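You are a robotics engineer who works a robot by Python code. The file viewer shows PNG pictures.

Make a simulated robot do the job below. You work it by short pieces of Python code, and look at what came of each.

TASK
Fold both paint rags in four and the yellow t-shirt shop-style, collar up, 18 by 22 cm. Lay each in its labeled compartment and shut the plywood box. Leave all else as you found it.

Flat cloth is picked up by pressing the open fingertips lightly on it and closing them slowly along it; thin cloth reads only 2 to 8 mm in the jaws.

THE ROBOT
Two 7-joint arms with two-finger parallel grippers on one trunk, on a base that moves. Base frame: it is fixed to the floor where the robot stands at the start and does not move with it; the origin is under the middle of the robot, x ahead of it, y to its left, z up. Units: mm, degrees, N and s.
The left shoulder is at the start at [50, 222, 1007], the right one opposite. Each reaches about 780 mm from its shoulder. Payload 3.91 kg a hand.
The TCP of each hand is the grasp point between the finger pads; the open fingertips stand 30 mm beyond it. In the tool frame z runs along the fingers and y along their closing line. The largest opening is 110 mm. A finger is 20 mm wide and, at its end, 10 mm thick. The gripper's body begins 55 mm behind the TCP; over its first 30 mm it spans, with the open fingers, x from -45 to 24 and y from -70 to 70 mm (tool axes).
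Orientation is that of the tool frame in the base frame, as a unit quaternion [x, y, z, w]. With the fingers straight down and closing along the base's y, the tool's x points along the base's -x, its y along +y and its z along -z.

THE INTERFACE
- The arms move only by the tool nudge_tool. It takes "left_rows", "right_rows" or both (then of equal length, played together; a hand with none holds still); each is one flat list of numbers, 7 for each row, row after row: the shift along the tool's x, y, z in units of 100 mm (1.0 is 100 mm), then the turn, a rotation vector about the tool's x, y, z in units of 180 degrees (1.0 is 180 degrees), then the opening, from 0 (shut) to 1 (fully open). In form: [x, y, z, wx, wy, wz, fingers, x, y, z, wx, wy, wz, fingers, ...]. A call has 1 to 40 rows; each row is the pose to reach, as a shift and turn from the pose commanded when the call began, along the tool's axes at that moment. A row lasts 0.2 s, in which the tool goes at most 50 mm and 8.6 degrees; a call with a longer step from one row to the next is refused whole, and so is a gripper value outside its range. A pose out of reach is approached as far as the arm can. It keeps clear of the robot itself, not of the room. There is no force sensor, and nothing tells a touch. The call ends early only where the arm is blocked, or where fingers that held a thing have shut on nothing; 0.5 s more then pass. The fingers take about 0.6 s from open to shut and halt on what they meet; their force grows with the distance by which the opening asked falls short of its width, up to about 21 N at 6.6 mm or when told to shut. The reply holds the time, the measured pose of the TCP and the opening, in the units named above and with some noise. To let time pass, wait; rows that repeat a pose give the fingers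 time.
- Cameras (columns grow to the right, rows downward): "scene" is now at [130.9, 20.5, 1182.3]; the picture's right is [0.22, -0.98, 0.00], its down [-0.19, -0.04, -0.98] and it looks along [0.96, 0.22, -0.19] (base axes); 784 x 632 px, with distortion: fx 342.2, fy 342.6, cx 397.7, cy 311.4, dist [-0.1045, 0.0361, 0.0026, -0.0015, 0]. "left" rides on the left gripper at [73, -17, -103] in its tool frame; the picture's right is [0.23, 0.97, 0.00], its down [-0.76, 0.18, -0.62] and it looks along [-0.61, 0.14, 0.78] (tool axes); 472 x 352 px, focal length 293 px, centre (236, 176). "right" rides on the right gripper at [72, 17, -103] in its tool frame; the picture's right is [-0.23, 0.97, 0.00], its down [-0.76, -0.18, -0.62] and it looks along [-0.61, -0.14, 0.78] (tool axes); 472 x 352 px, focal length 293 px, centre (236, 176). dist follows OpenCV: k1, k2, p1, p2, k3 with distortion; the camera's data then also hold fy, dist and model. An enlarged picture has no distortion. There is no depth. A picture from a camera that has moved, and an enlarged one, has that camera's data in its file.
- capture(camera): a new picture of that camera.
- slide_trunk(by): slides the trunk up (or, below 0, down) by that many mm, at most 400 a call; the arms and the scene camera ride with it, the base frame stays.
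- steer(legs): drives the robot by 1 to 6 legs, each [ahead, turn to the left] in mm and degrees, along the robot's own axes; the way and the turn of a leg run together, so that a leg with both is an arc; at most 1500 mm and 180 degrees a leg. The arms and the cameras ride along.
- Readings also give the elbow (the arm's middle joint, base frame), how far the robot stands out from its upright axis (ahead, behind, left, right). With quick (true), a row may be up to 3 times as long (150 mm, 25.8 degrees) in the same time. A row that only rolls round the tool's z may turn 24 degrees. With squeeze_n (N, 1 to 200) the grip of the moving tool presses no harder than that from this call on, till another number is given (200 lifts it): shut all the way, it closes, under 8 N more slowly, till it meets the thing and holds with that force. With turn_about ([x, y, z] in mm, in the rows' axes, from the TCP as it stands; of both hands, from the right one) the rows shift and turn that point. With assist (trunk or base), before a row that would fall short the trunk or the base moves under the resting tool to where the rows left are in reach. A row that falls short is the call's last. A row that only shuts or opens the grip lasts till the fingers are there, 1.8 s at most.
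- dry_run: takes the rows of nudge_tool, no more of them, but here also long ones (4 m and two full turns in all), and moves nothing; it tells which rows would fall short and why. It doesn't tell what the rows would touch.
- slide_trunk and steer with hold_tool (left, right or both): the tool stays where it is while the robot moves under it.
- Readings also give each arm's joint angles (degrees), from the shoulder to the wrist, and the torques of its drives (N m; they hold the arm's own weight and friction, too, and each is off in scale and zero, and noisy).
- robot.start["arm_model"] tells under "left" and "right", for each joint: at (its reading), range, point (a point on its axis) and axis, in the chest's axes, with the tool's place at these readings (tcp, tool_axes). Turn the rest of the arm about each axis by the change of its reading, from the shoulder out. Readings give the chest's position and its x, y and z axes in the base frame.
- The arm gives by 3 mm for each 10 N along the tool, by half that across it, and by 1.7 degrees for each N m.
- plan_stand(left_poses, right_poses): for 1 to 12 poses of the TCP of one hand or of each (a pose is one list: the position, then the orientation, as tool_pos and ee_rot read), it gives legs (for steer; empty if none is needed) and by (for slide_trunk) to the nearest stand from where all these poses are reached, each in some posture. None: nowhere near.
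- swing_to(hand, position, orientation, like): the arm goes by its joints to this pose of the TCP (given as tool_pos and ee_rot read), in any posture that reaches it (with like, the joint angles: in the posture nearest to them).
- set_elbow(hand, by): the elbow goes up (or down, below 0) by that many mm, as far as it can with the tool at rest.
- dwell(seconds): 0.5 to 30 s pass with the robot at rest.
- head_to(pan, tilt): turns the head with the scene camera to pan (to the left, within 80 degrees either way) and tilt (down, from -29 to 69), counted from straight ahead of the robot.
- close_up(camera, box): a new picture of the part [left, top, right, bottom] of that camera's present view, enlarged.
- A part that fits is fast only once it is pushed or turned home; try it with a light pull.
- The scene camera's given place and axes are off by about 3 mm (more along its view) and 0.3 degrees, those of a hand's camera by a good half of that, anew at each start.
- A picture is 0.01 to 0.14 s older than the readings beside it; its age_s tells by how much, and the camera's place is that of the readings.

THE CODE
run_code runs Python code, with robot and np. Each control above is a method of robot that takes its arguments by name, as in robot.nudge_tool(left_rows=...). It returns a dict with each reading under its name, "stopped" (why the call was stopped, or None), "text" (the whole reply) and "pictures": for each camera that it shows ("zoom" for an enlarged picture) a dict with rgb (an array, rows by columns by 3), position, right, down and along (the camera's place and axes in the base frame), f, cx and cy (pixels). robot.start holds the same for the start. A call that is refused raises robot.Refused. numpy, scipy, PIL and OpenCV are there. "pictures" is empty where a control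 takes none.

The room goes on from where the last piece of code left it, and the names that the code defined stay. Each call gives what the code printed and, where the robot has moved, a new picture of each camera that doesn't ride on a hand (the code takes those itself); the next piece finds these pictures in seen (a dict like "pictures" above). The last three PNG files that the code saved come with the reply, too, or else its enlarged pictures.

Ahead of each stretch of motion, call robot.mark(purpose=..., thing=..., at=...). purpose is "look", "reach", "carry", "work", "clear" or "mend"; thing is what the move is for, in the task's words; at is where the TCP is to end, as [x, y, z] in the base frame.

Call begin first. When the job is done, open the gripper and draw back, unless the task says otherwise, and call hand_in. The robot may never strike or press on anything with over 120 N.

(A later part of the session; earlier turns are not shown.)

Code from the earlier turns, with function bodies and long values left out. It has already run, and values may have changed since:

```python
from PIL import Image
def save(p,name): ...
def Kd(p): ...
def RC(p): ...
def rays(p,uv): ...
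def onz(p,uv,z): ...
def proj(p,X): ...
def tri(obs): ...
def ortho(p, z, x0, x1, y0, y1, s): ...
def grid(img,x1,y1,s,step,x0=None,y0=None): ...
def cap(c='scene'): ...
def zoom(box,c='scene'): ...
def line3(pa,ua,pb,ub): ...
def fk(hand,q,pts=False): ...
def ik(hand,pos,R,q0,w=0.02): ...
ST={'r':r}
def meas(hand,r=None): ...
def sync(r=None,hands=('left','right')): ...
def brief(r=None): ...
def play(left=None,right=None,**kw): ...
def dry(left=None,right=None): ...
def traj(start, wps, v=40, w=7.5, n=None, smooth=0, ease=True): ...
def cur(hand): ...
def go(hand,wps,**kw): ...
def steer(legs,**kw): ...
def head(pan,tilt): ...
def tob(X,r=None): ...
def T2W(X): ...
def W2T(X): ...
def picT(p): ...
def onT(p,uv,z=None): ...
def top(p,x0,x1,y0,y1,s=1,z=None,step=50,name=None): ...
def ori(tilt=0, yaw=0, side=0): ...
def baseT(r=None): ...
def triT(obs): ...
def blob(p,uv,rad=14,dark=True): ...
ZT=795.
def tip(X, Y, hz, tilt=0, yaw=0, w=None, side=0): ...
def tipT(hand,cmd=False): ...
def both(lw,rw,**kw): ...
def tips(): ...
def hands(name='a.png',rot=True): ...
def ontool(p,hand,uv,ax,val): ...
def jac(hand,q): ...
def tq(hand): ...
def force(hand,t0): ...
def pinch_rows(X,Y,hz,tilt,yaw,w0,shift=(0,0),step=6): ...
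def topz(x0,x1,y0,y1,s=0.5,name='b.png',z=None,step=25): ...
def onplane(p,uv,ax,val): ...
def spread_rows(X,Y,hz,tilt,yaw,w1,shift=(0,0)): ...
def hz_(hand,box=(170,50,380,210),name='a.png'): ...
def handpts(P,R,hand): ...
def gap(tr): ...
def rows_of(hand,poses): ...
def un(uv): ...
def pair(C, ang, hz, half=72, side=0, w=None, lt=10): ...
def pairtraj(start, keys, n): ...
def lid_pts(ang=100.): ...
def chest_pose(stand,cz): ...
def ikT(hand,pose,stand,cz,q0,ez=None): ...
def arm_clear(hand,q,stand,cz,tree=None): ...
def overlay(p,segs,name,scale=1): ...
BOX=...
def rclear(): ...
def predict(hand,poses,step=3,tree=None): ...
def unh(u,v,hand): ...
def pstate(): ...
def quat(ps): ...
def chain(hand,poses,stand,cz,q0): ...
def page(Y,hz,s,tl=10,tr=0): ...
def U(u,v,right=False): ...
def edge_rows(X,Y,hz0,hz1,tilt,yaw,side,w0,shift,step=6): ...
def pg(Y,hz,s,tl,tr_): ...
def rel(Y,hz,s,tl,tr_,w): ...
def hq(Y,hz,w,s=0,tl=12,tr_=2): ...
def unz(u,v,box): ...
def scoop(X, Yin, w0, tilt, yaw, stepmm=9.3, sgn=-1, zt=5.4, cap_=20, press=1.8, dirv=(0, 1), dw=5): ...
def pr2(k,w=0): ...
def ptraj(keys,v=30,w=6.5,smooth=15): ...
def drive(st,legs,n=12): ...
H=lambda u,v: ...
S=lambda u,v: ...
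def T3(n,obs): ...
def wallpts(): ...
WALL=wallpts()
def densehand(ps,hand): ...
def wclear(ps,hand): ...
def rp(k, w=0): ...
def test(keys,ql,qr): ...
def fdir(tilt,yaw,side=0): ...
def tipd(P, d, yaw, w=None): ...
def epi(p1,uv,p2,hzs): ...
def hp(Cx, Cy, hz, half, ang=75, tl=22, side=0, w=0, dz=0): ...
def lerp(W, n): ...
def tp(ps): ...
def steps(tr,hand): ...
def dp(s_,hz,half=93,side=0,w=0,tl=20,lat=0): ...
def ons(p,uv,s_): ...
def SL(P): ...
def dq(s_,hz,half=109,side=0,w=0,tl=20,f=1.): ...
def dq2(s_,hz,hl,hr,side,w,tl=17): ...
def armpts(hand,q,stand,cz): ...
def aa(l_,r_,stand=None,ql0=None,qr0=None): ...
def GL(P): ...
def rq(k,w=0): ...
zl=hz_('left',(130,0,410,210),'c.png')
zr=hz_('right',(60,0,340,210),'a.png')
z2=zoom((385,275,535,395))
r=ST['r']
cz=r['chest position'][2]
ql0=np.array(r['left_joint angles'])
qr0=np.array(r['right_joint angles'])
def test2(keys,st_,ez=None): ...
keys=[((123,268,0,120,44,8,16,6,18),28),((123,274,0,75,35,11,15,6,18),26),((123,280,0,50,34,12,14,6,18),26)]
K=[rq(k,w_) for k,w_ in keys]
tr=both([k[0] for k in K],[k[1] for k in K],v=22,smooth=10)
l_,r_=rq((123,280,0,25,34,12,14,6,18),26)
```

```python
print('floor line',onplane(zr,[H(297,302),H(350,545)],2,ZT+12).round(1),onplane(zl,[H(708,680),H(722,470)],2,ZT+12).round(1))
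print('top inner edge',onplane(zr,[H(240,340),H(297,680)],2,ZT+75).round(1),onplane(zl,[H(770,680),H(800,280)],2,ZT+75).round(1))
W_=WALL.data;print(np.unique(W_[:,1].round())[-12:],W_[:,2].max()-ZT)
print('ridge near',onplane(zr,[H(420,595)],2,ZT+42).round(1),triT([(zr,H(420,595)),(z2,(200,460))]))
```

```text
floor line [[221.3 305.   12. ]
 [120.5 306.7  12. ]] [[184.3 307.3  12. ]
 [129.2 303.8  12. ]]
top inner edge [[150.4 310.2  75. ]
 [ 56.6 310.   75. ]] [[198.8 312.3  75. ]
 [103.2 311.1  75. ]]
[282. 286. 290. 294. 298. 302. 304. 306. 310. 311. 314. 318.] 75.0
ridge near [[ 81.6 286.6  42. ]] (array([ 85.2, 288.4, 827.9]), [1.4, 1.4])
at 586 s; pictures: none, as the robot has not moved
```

```python
keys=[((123,267,0,120,44,8,16,6,18),27),((123,272,0,75,35,11,15,6,18),25),((123,279,0,50,34,13,16,6,18),25),((123,281,0,34,34,13,16,6,18),25)]
K=[rq(k,w_) for k,w_ in keys];tr=both([k[0] for k in K],[k[1] for k in K],v=20,smooth=8)
for k,w_ in [((123,281,0,28,34,13,16,6,18),25),((123,281,0,25,34,13,16,6,18),25),((123,282,0,24,34,13,16,6,18),19),((123,283,0,23,34,13,16,6,18),13),((123,283,0,22.5,34,13,16,6,18),0),((123,283,0,22.5,34,13,16,6,18),0),((123,282,0,28,34,13,16,6,18),0),((123,279,0,40,34,13,16,6,18),0),((123,277,0,48,34,13,16,6,18),0)]:
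    l_,r_=rq(k,w_);tr['left'].append(l_);tr['right'].append(r_)
assert 'every row' in dry(**tr);print([wclear(p_,'left') for p_ in tr['left']],[wclear(p_,'right') for p_ in tr['right']])
robot.mark(purpose='mend',thing='white paint rag',at=tr['right'][-4][0].round().tolist())
play(**tr);tips();print(rclear());a,b=hands('b.png')
zl=hz_('left',(160,20,440,230),'c.png');zr=hz_('right',(60,20,340,230),'a.png')
```

```text
[78, 62, 45, 28, 12, 6, 1, 1, 1, 1, 1, 4, 10, 10, 10, 13, 15] [78, 66, 48, 30, 13, 7, 2, 2, 1, 1, 3, 5, 10, 10, 11, 13, 16]
t 594.9 l [156.6 276.9  49.3] d [-0.4 -0.1  0.3] w 3.7 | r [ 89.  276.9  51. ] d [ 0.  -0.1 -0.1] w 2.0
(array([ 50.,  30.,  46., 164.]), array([ -89.,  -13., 1172.]))
at 595 s; pictures: scene, b.png, c.png, a.png
```

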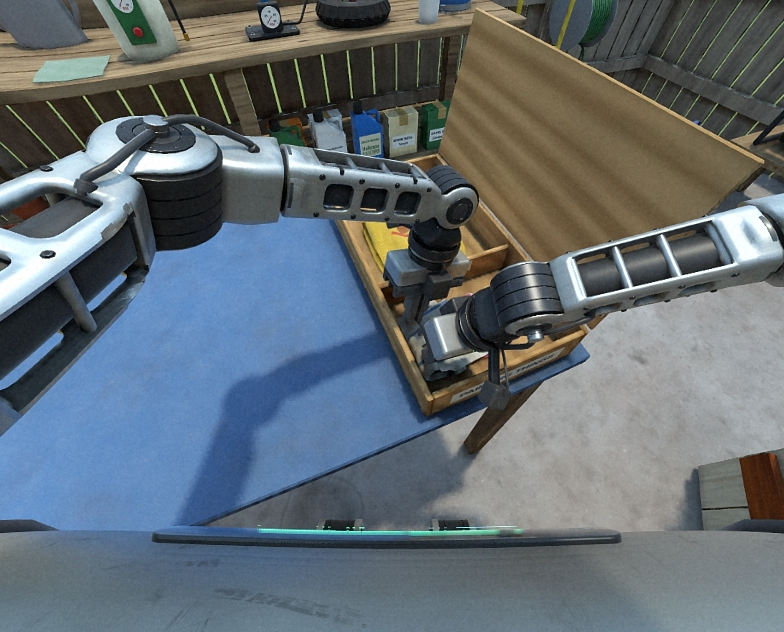

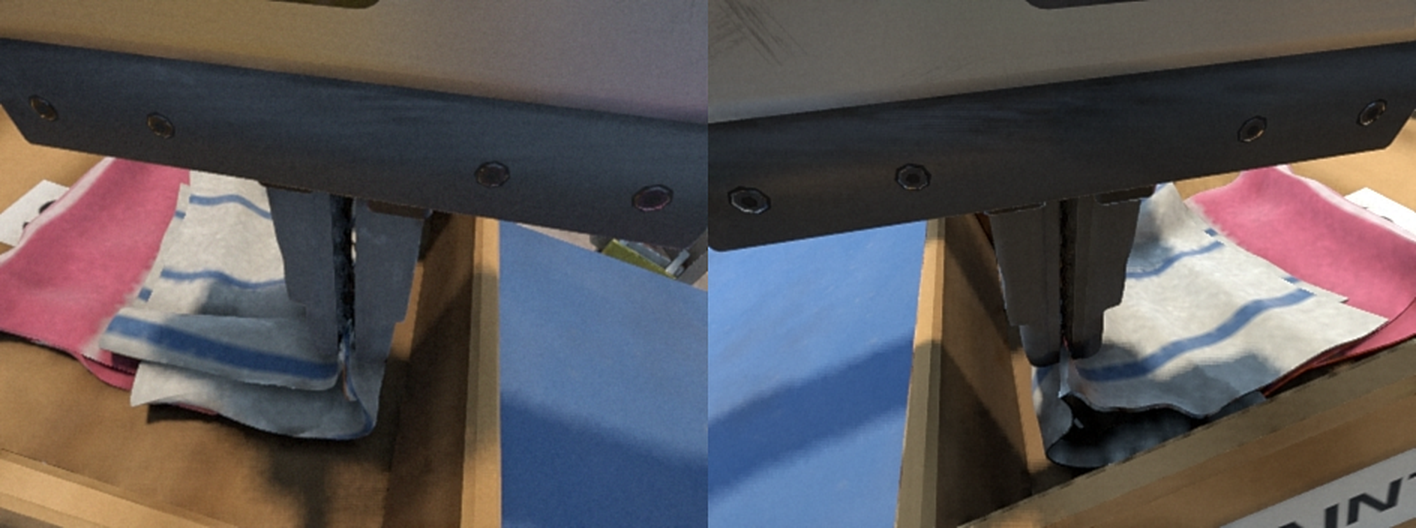

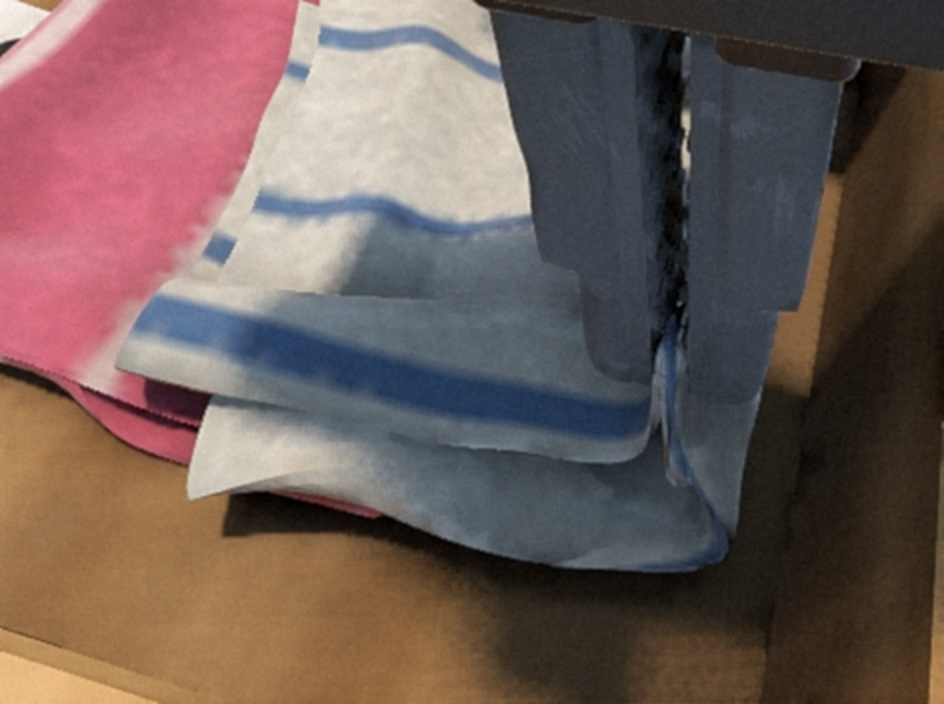

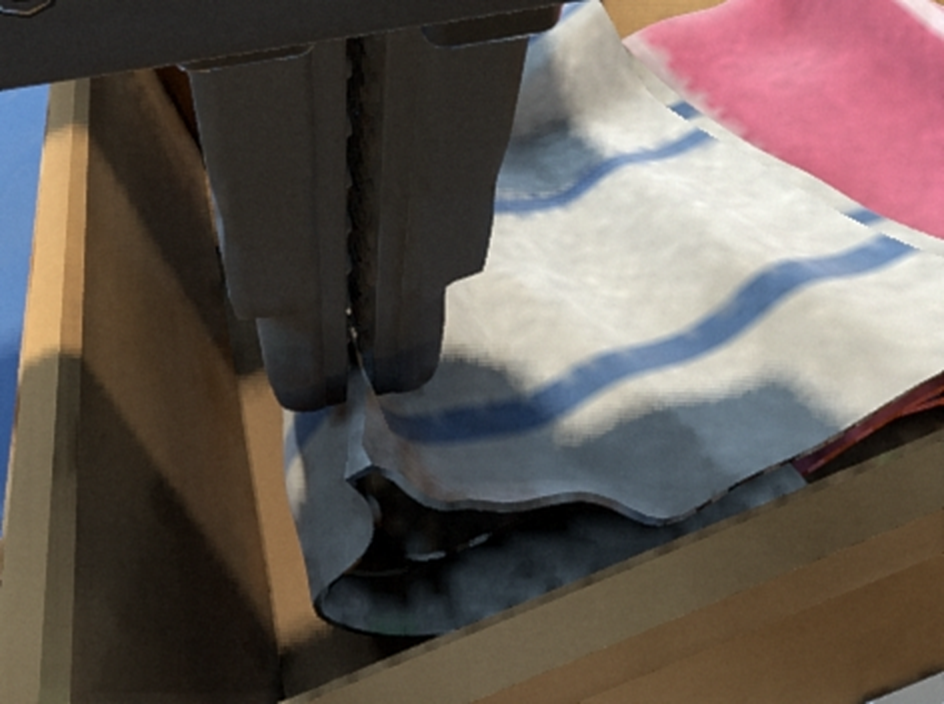

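```python
zr=zoom((185,45,285,135),'right');im=np.asarray(zr['rgb'])[::-1,::-1].astype(float)/255;Image.fromarray((im**0.5*255).astype(np.uint8)).resize((1180,880),Image.LANCZOS).save('a.png')
z2=zoom((410,335,490,400));im=np.asarray(z2['rgb']).astype(float)/255;Image.fromarray((im**0.55*255).astype(np.uint8)).save('b.png')
```

```text
at 595 s; pictures: a.png, b.png
```

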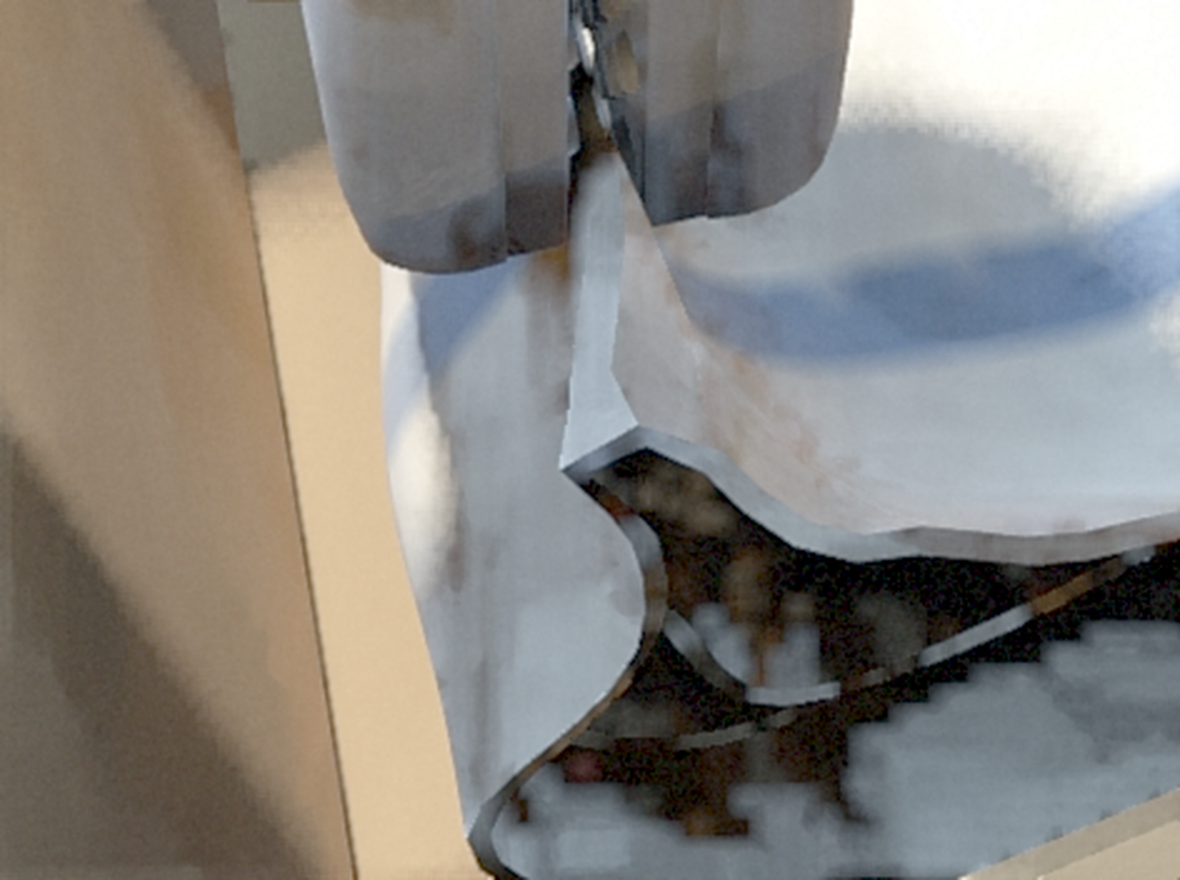

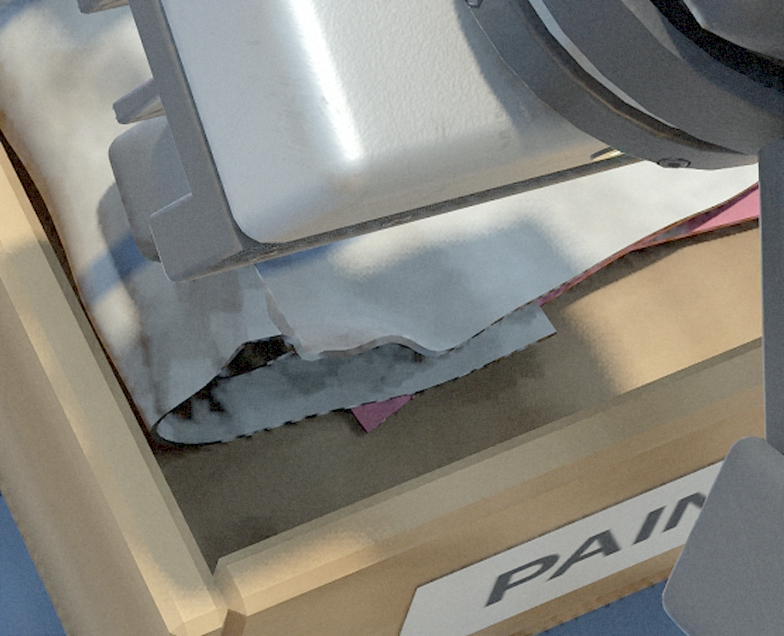

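```python
seq=[((123,277,0,46,34,13,16,6,18),15),((123,278,0,42,34,13,16,6,18),25),((123,279,0,33,34,13,16,6,18),25),((123,280,0,26,34,13,16,6,18),25),((123,280,0,23.5,34,13,16,6,18),25),((123,280,0,22.5,34,13,16,6,18),19),((123,280,0,22,34,13,16,6,18),13),((123,280,0,22,34,13,16,6,18),0),((123,280,0,22,34,13,16,6,18),0),((123,279,0,28,34,13,16,6,18),0),((123,277,0,40,34,13,16,6,18),0)]
Rr=[rq(k,w_)[1] for k,w_ in seq];print([wclear(p_,'right') for p_ in Rr]);assert 'every row' in dry(right=Rr)
robot.mark(purpose='mend',thing='white paint rag',at=Rr[-3][0].round().tolist())
play(right=Rr);tips();print(rclear());a,b=hands('b.png')
zr=zoom((165,30,295,135),'right');im=np.asarray(zr['rgb'])[::-1,::-1].astype(float)/255;Image.fromarray((im**0.55*255).astype(np.uint8)).resize((944,704),Image.LANCZOS).save('a.png')
```

```text
[9, 4, 1, 1, 2, 5, 8, 13, 13, 14, 15]
t 607.7 l [156.7 277.   49. ] d [-0.3  0.   0. ] w 3.7 | r [ 89.2 277.3  43.4] d [0.2 0.3 0.4] w 3.7
(array([ 49.,  29.,  46., 163.]), array([ -89.,  -12., 1165.]))
at 608 s; pictures: scene, b.png, a.png
```

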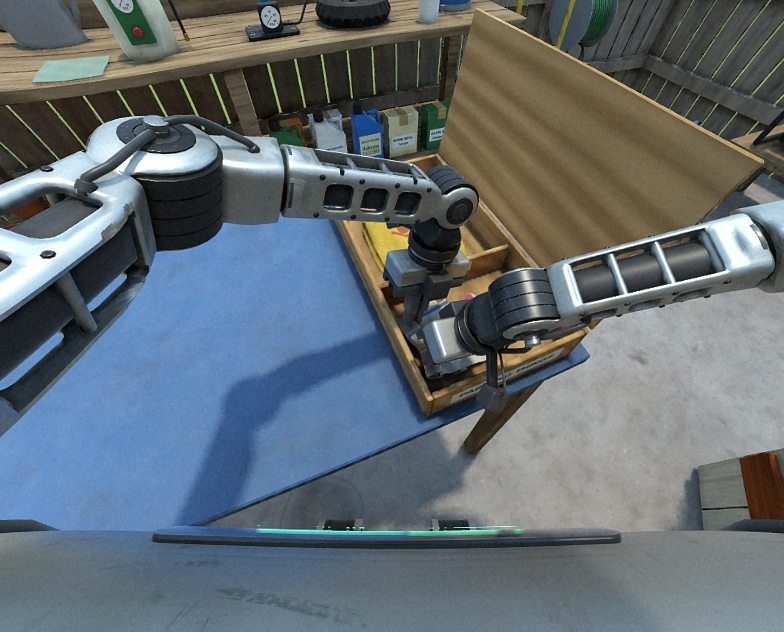

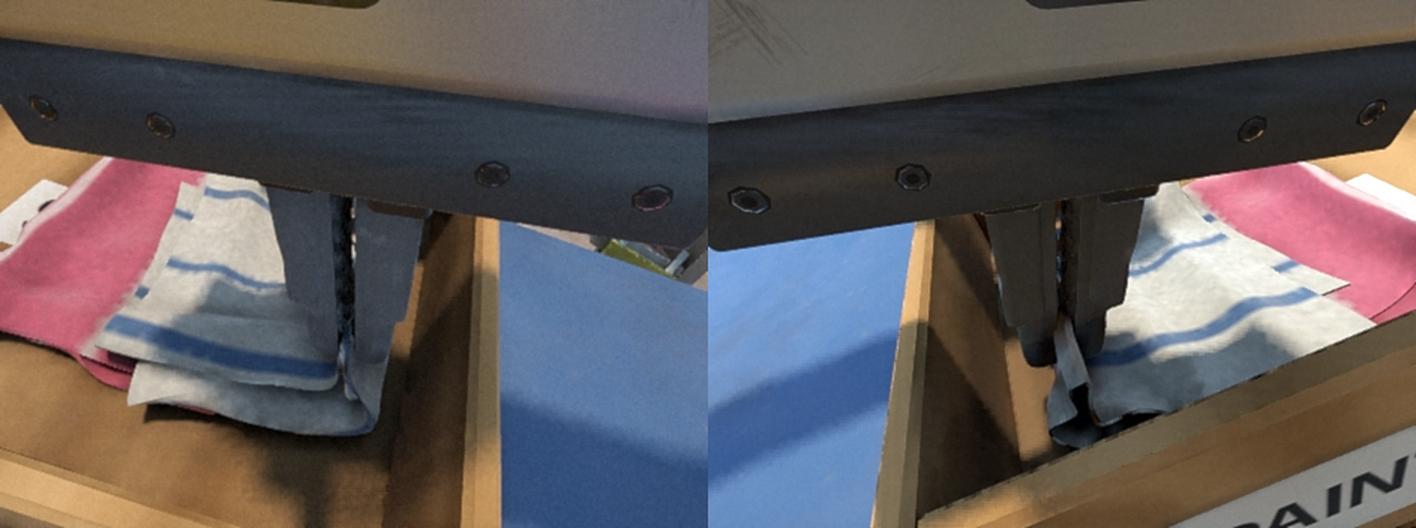

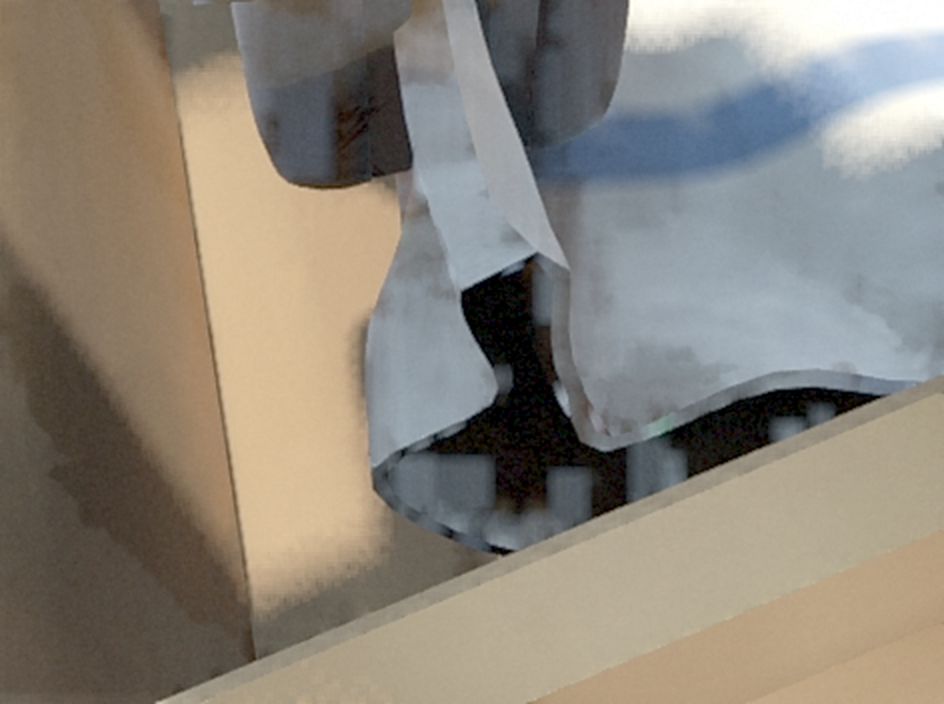

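```python
def rz(k,w=0,dz=6):
    k2=list(k);k2[3]-=dz;return rq(k,w)[0],rq(k2,w)[1]
keys=[(123,262,0,85,34,8,12,6,18),(125,235,2,130,34,0,4,6,18),(150,208,8,168,34,-6,-4,6,18)]
K=[rz(k) for k in keys];tr=both([k[0] for k in K],[k[1] for k in K],v=20,smooth=12);assert 'every row' in dry(**tr);print(gap(tr).min());predict('right',tr['right'],3)
robot.mark(purpose='mend',thing='white paint rag',at=K[-1][1][0].round().tolist())
play(**tr);tips();print(rclear());a,b=hands('b.png')
qr=np.array(ST['r']['right_joint angles']);cz=ST['r']['chest position'][2]
for st_ in drive(baseT(),[(0,-9)],3): print(st_.round(),*arm_clear('right',qr,st_,cz))
```

```text
16.0
[ 80. 266. 874.] 0 [  84.   38. -119.  123. -128.   47. -101.] [ 54.  34.  48. 160.] [ -93.  -16. 1173.]
[ 81. 245. 925.] 0 [  94.   40. -117.  128. -120.   55. -104.] [ 73.  53.  57. 159.] [ -98.  -21. 1213.]
[ 95. 217. 970.] 0 [ 102.   41. -116.  128. -111.   62. -114.] [ 98.  78.  74. 144.] [-103.  -20. 1250.]
[107. 204. 989.] 0 [ 106.   40. -116.  126. -107.   64. -121.] [108.  88.  81. 136.] [-105.  -19. 1263.]
t 609.9 l [183.7 212.3 169.1] d [ 0.1 -0.4  0.1] w 3.7 | r [116.6 203.4 165.3] d [0.3 0.1 0.3] w 3.7
(array([108.,  88.,  83., 140.]), array([ -99.,  -15., 1268.]))
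[-214.  459.  -22.] [108.  88.  83. 140.] [ -99.  -15. 1268.]
[-214.  459.  -25.] [127. 107.  88. 125.] [-124.  -20. 1268.]
[-214.  459.  -28.] [147. 127.  94. 111.] [-150.  -24. 1268.]
[-214.  459.  -31.] [168. 148.  99.  98.] [-175.  -27. 1268.]
at 610 s; pictures: scene, b.png
```

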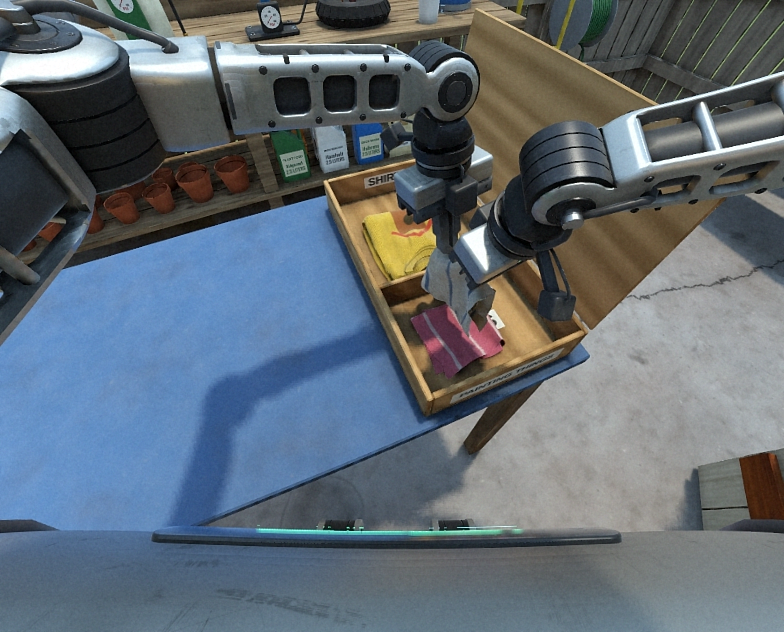

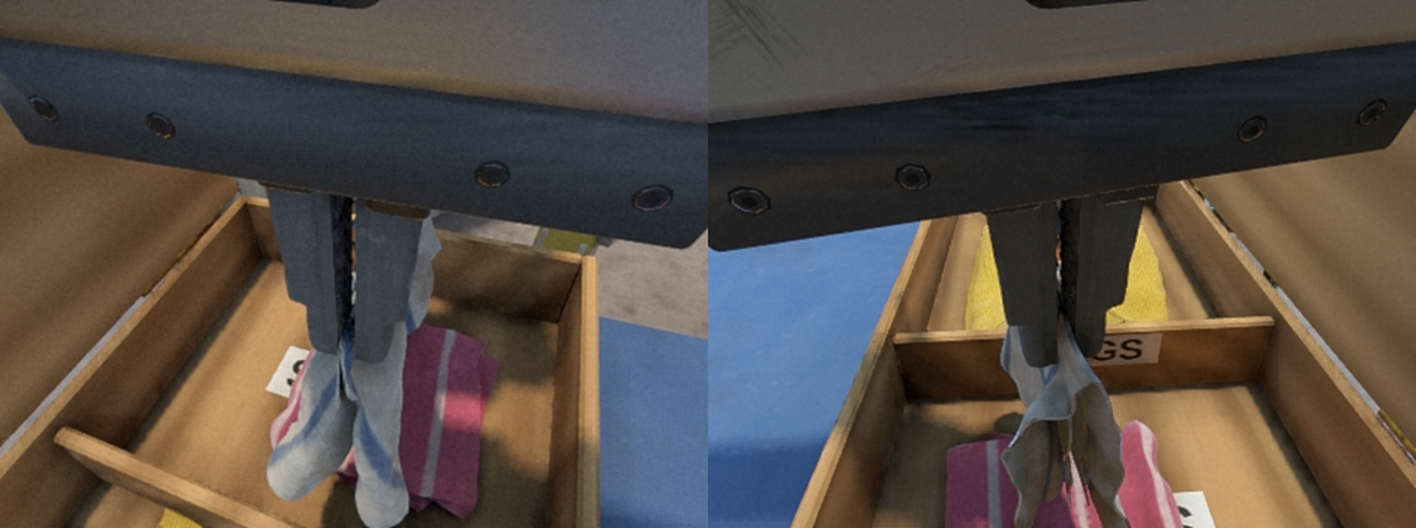

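```python
r=steer([[0,-9]]);tips();print(baseT(),rclear())
p=cap();overlay(p,BOX,'a.png',2);Image.open('a.png').crop((700,200,1568,900)).save('a.png');a,b=hands('b.png')
```

```text
t 613.0 stopped None base [1102.2, 568.0, -116.2] chest z 1207.2 out [550.0, 290.0, 290.0, 460.0]
  left [840.7 181.4 993.3] err [0. 0. 0.] z [-0.11, 0.1, -0.99] y [-0.99, -0.07, 0.1] w 3.7 q [92.0, 3.0, -98.0, 72.0, 100.0, -76.0, -83.0] el [1148.0, 161.0, 1215.0]
  right [833.2 261.2 988.4] err [0. 0. 0.] z [-0.04, -0.31, -0.95] y [0.99, 0.08, -0.07] w 3.7 q [106.0, 39.0, -116.0, 125.0, -107.0, 63.0, -121.0] el [625.0, 486.0, 1268.0]
t 613.0 l [140.3 153.5 168.6] d [0. 0. 0.] w 3.7 | r [ 72.6 154.7 164.9] d [0. 0. 0.] w 3.7
[-215.2  455.   -31.9] (array([174., 154.,  97.,  91.]), array([-182.,  -31., 1268.]))
at 615 s; pictures: scene, a.png, b.png
```

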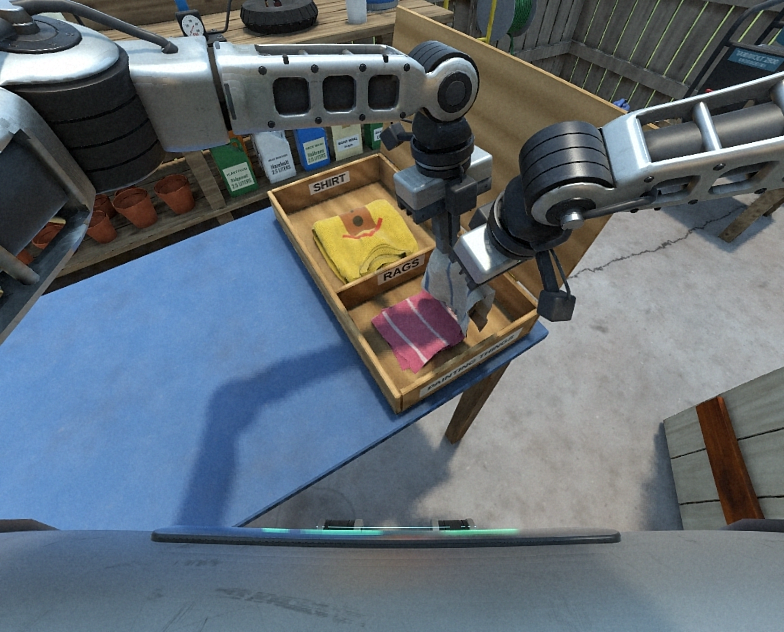

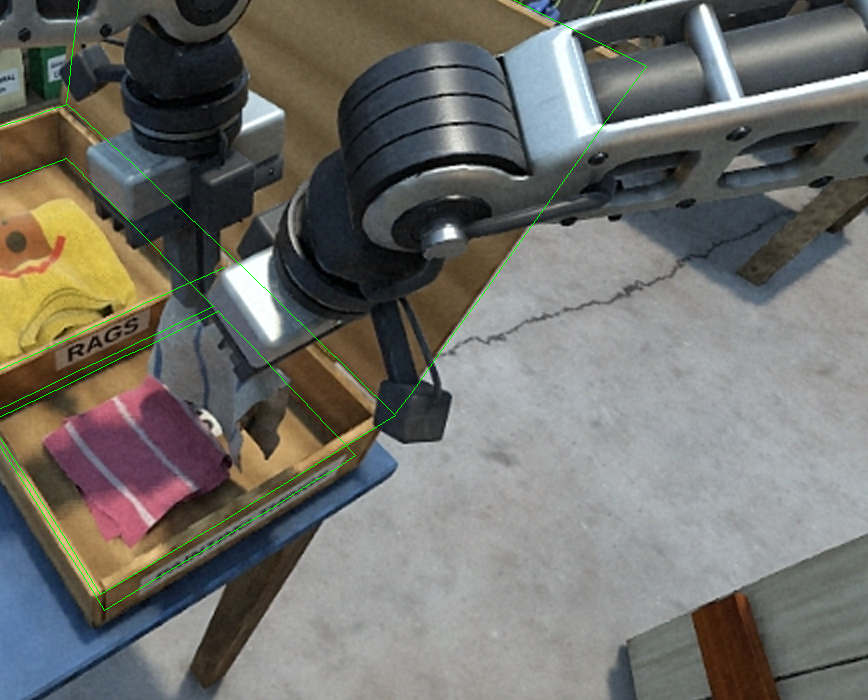

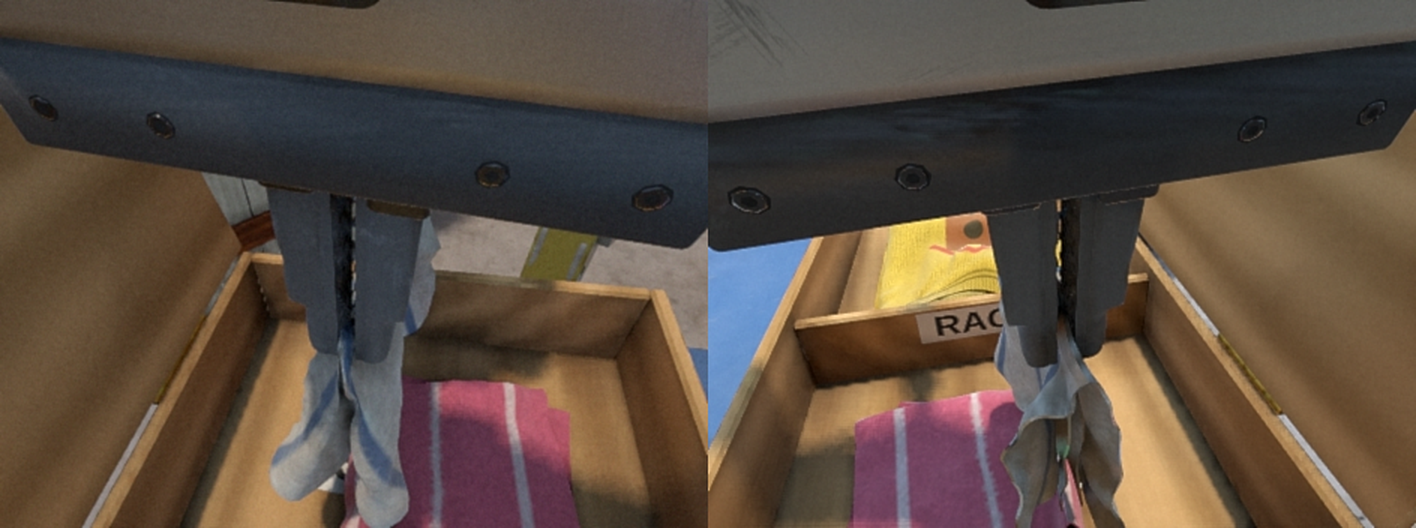

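```python
keys=[(118,148,0,152,34,-15,-13,6,18),(122,152,0,132,34,-20,-18,6,18),(122,178,0,116,34,-22,-20,6,18),(122,208,0,92,34,-24,-22,6,18),(122,232,0,63,34,-26,-24,6,18),(122,243,0,44,34,-26,-24,6,18)]
K=[rz(k,0,4) for k in keys];tr=both([k[0] for k in K],[k[1] for k in K],v=15,smooth=6);d=dry(**tr);print(d,gap(tr).min(),min(wclear(p_,'left') for p_ in tr['left']),min(wclear(p_,'right') for p_ in tr['right']));predict('right',tr['right'],3)
```

```text
every row is in reach 15.0 20 14
[ 68. 156. 983.] 0 [ 106.   35. -117.  124. -110.   65. -118.] [160. 140.  98.  97.] [-165.  -24. 1269.]
[ 79. 169. 948.] 0 [ 102.   23. -121.  121. -119.   73. -109.] [108.  88.  91. 102.] [-109.    7. 1255.]
[ 79. 205. 923.] 0 [  97.   14. -121.  119. -122.   77. -102.] [ 77.  57.  81. 132.] [ -73.   37. 1234.]
[ 79. 235. 893.] 0 [  92.    6. -123.  115. -125.   80.  -97.] [ 63.  43.  70. 158.] [ -46.   69. 1208.]
[ 79. 255. 864.] 0 [  88.    2. -125.  110. -127.   81.  -94.] [ 66.  46.  73. 178.] [ -34.   90. 1183.]
[ 79. 255. 864.] 0 [  88.    2. -125.  110. -127.   81.  -94.] [ 66.  46.  73. 178.] [ -34.   90. 1183.]
at 615 s; pictures: scene
```

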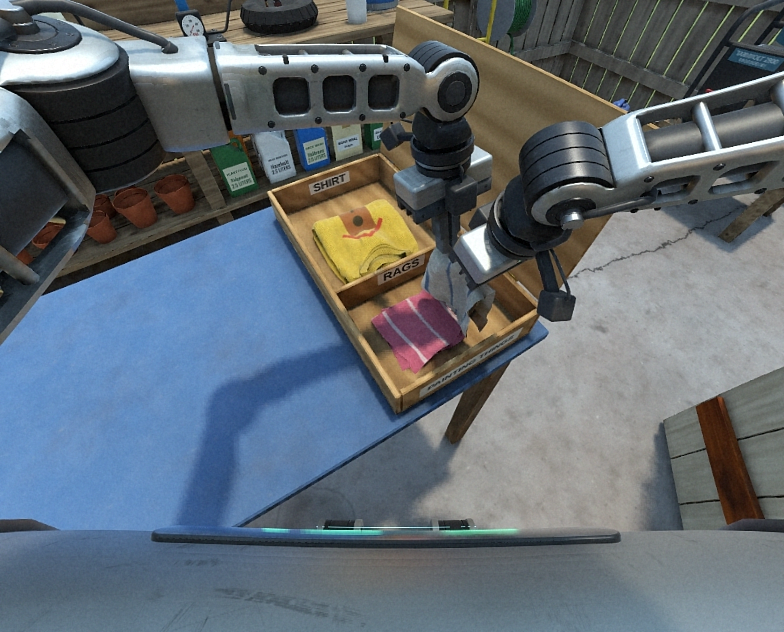

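```python
robot.mark(purpose='carry',thing='white paint rag',at=K[-1][1][0].round().tolist())
play(**tr);tips();print(rclear());a,b=hands('b.png')
zl=hz_('left',(160,0,440,210),'c.png')
z2=zoom((350,265,500,385));Image.fromarray(np.asarray(z2['rgb']).astype(np.uint8)).save('a.png')
```

```text
t 617.9 l [155.3 243.5  44.5] d [-0.7  0.5 -0.6] w 3.7 | r [ 88.3 243.   43.1] d [ 0.3 -0.   0.1] w 3.7
(array([ 63.,  43.,  70., 173.]), array([ -36.,   86., 1184.]))
at 618 s; pictures: scene, b.png, c.png, a.png
```

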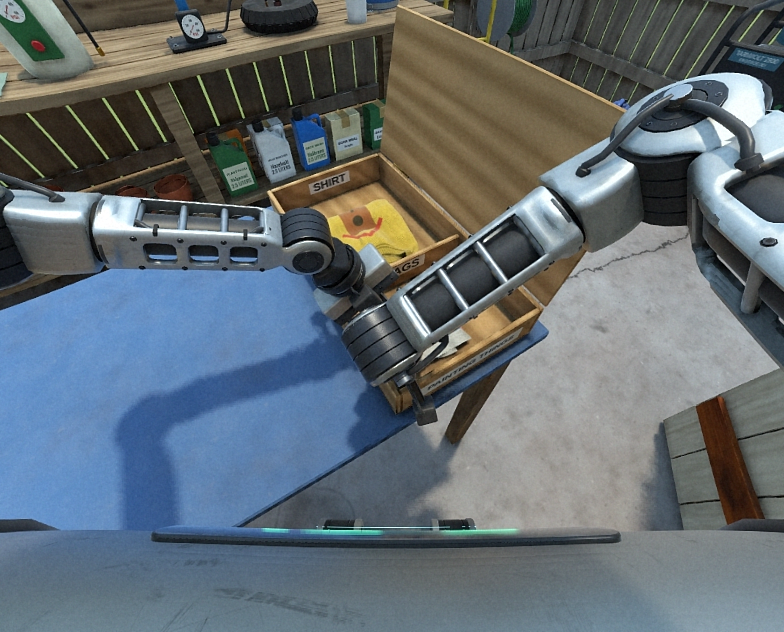

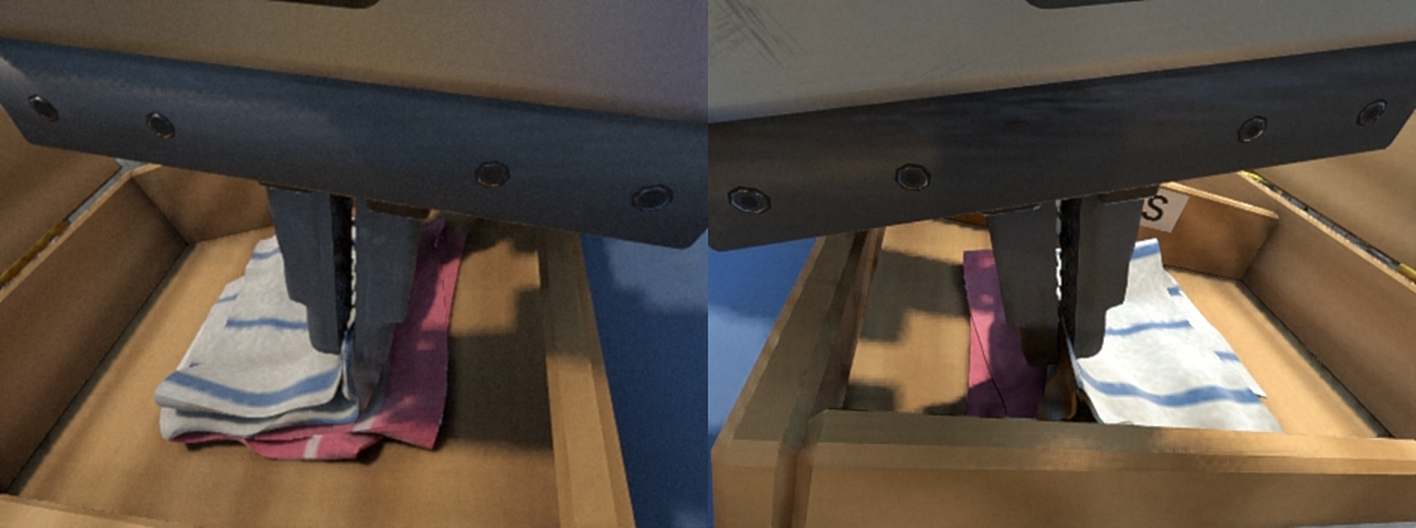

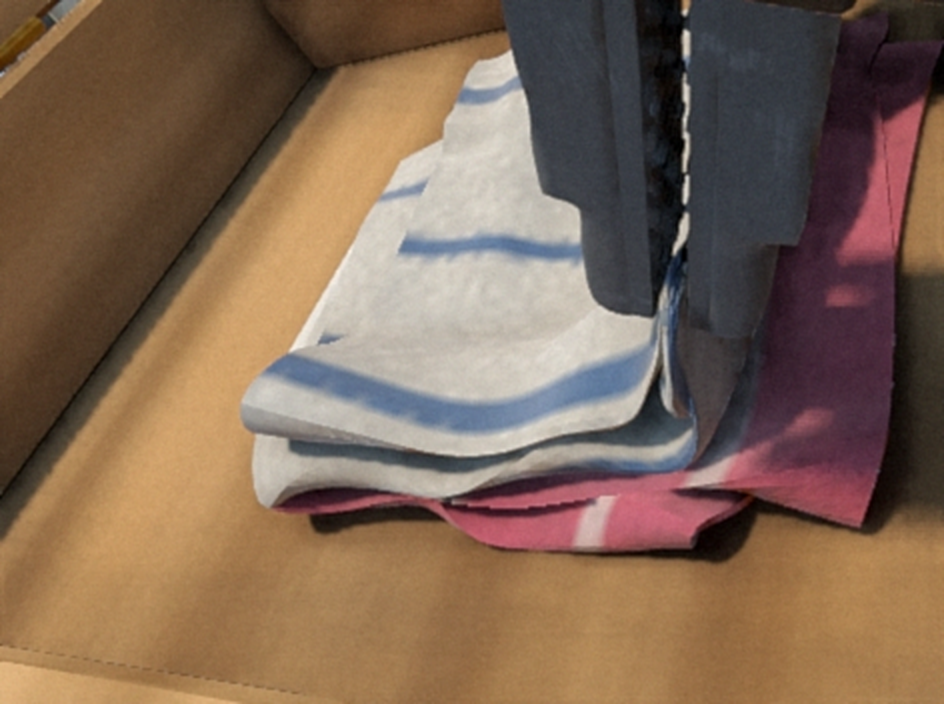

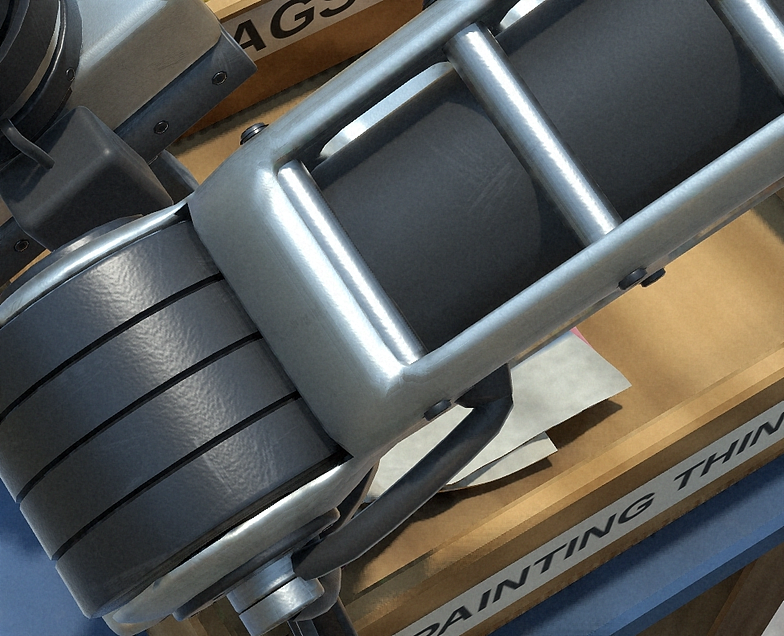

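```python
seq=[((122,249,0,42,34,-26,-24,6,18),0),((122,250,0,42,34,-25,-23,6,18),15),((122,252,0,47,34,-24,-22,6,18),22),((122,256,0,57,34,-23,-21,6,18),24),((122,262,0,72,35,-22,-20,6,18),25),((122,268,0,95,38,-20,-17,6,18),27),((121,272,0,125,44,-17,-13,6,18),30),((120,275,0,150,52,-14,-9,6,18),32),((119,276,0,162,56,-12,-6,6,18),32)]
K=[rz(k,w_,2) for k,w_ in seq];tr=dict(left=[k[0] for k in K],right=[k[1] for k in K]);assert 'every row' in dry(**tr)
wl=[wclear(p_,'left') for p_ in tr['left']];wr=[wclear(p_,'right') for p_ in tr['right']];print(wl,wr);predict('right',tr['right'],3);assert min(wl+wr)>=3
robot.mark(purpose='clear',thing='white paint rag',at=K[-1][1][0].round().tolist())
play(**tr);tips();print(rclear());a,b=hands('b.png')
zl=hz_('left',(130,0,410,210),'c.png');zr=hz_('right',(60,0,340,210),'a.png')
```

```text
[14, 7, 6, 7, 9, 19, 44, 69, 82] [16, 9, 7, 8, 10, 18, 43, 69, 82]
[ 79. 261. 864.] 0 [  87.    1. -124.  110. -127.   81.  -94.] [ 68.  48.  75. 184.] [ -31.   94. 1181.]
[ 79. 266. 880.] 0 [  89.    3. -122.  112. -125.   80.  -95.] [ 65.  45.  72. 190.] [ -35.   86. 1190.]
[ 68. 278. 949.] 0 [  96.   10. -112.  122. -117.   80.  -96.] [ 72.  52.  79. 211.] [ -55.   57. 1228.]
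[ 54. 279. 986.] 0 [  98.   17. -106.  128. -111.   77.  -98.] [ 86.  66.  93. 217.] [ -81.   30. 1244.]
t 620.3 l [174.1 276.  163.5] d [-0.9 -0.   0.5] w 30.3 | r [ 63.1 275.6 163.7] d [ 0.1 -0.4  0.6] w 32.6
(array([ 90.,  70.,  97., 213.]), array([ -84.,   28., 1247.]))
at 620 s; pictures: scene, b.png, c.png, a.png
```

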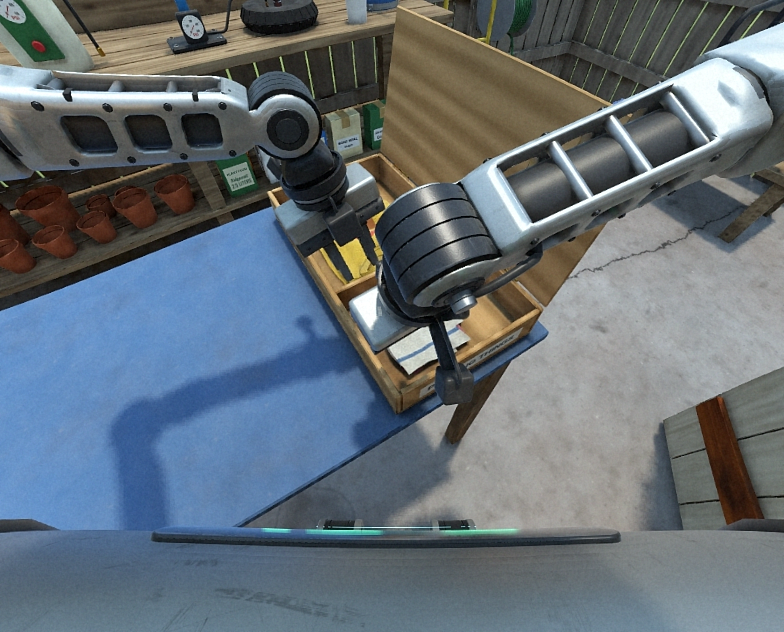

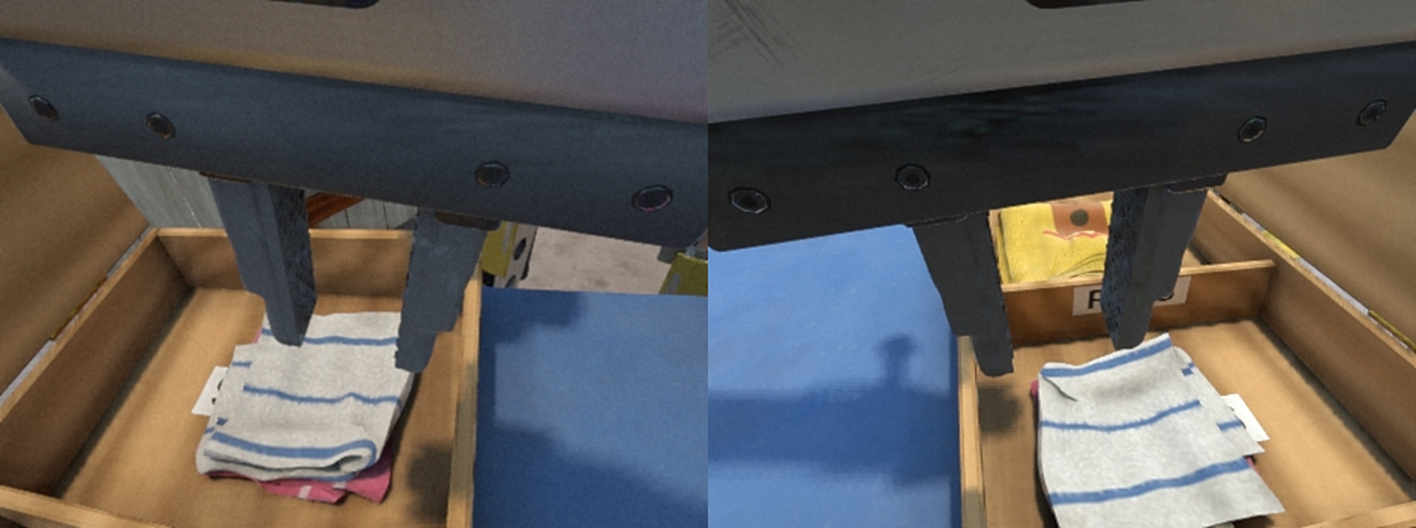

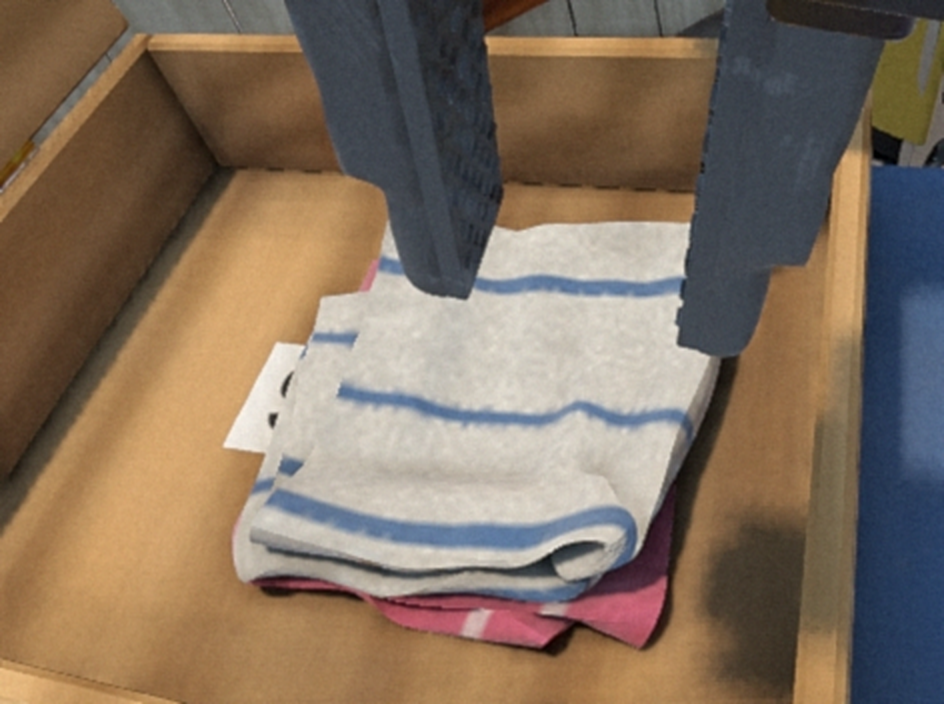

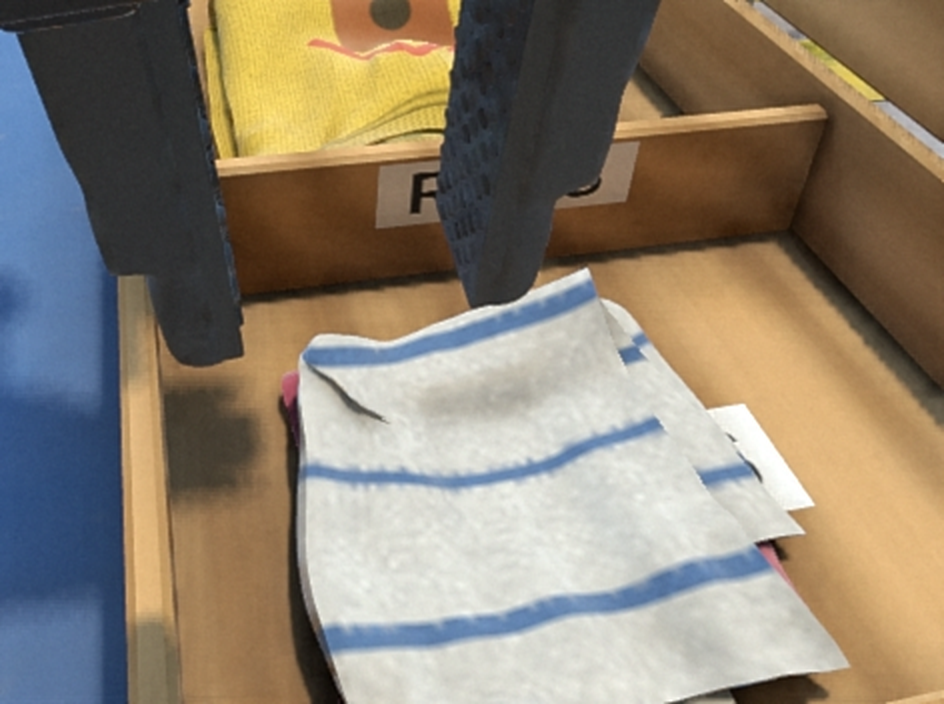

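```python
for nm,a_,b_ in [('L1 far corner',(250,540),(587,269)),('L1 s2 end',(338,389),(660,424)),('L2 corner',(321,296),(803,533)),('L2 s1 end',(312,338),(748,470)),('L2 s2 end',(280,465),(641,352)),('L1 corner',(385,222),(848,665)),('far fold top',(625,520),(310,355)),('fold s2',(690,425),(301,468)),('pink corner',(645,648),(282,377))]:
    X,e=triT([(zl,H(*a_)),(zr,H(*b_))]);print(nm,X-[0,0,ZT],e)
z2=zoom((370,295,490,390));Image.fromarray(np.asarray(z2['rgb']).astype(np.uint8)).save('b.png')
zr2=hz_('right',(60,0,300,110),'a.png')
```

```text
L1 far corner [180.8 162.   44.4] [0.0, 0.0]
L1 s2 end [127.1 158.6  28.9] [0.8, 0.8]
L2 corner [ 89.3 132.2  21.8] [1.1, 1.1]
L2 s1 end [108.6 139.3  26.1] [0.8, 0.8]
L2 s2 end [154.2 151.9  30.5] [0.5, 0.5]
L1 corner [ 54.2 142.9  21.4] [1.3, 1.3]
far fold top [160.3 260.7  44.1] [1.0, 1.0]
fold s2 [127.6 270.1  34.9] [0.1, 0.1]
pink corner [179.6 265.8  15.1] [1.4, 1.4]
at 620 s; pictures: b.png, a.png
```

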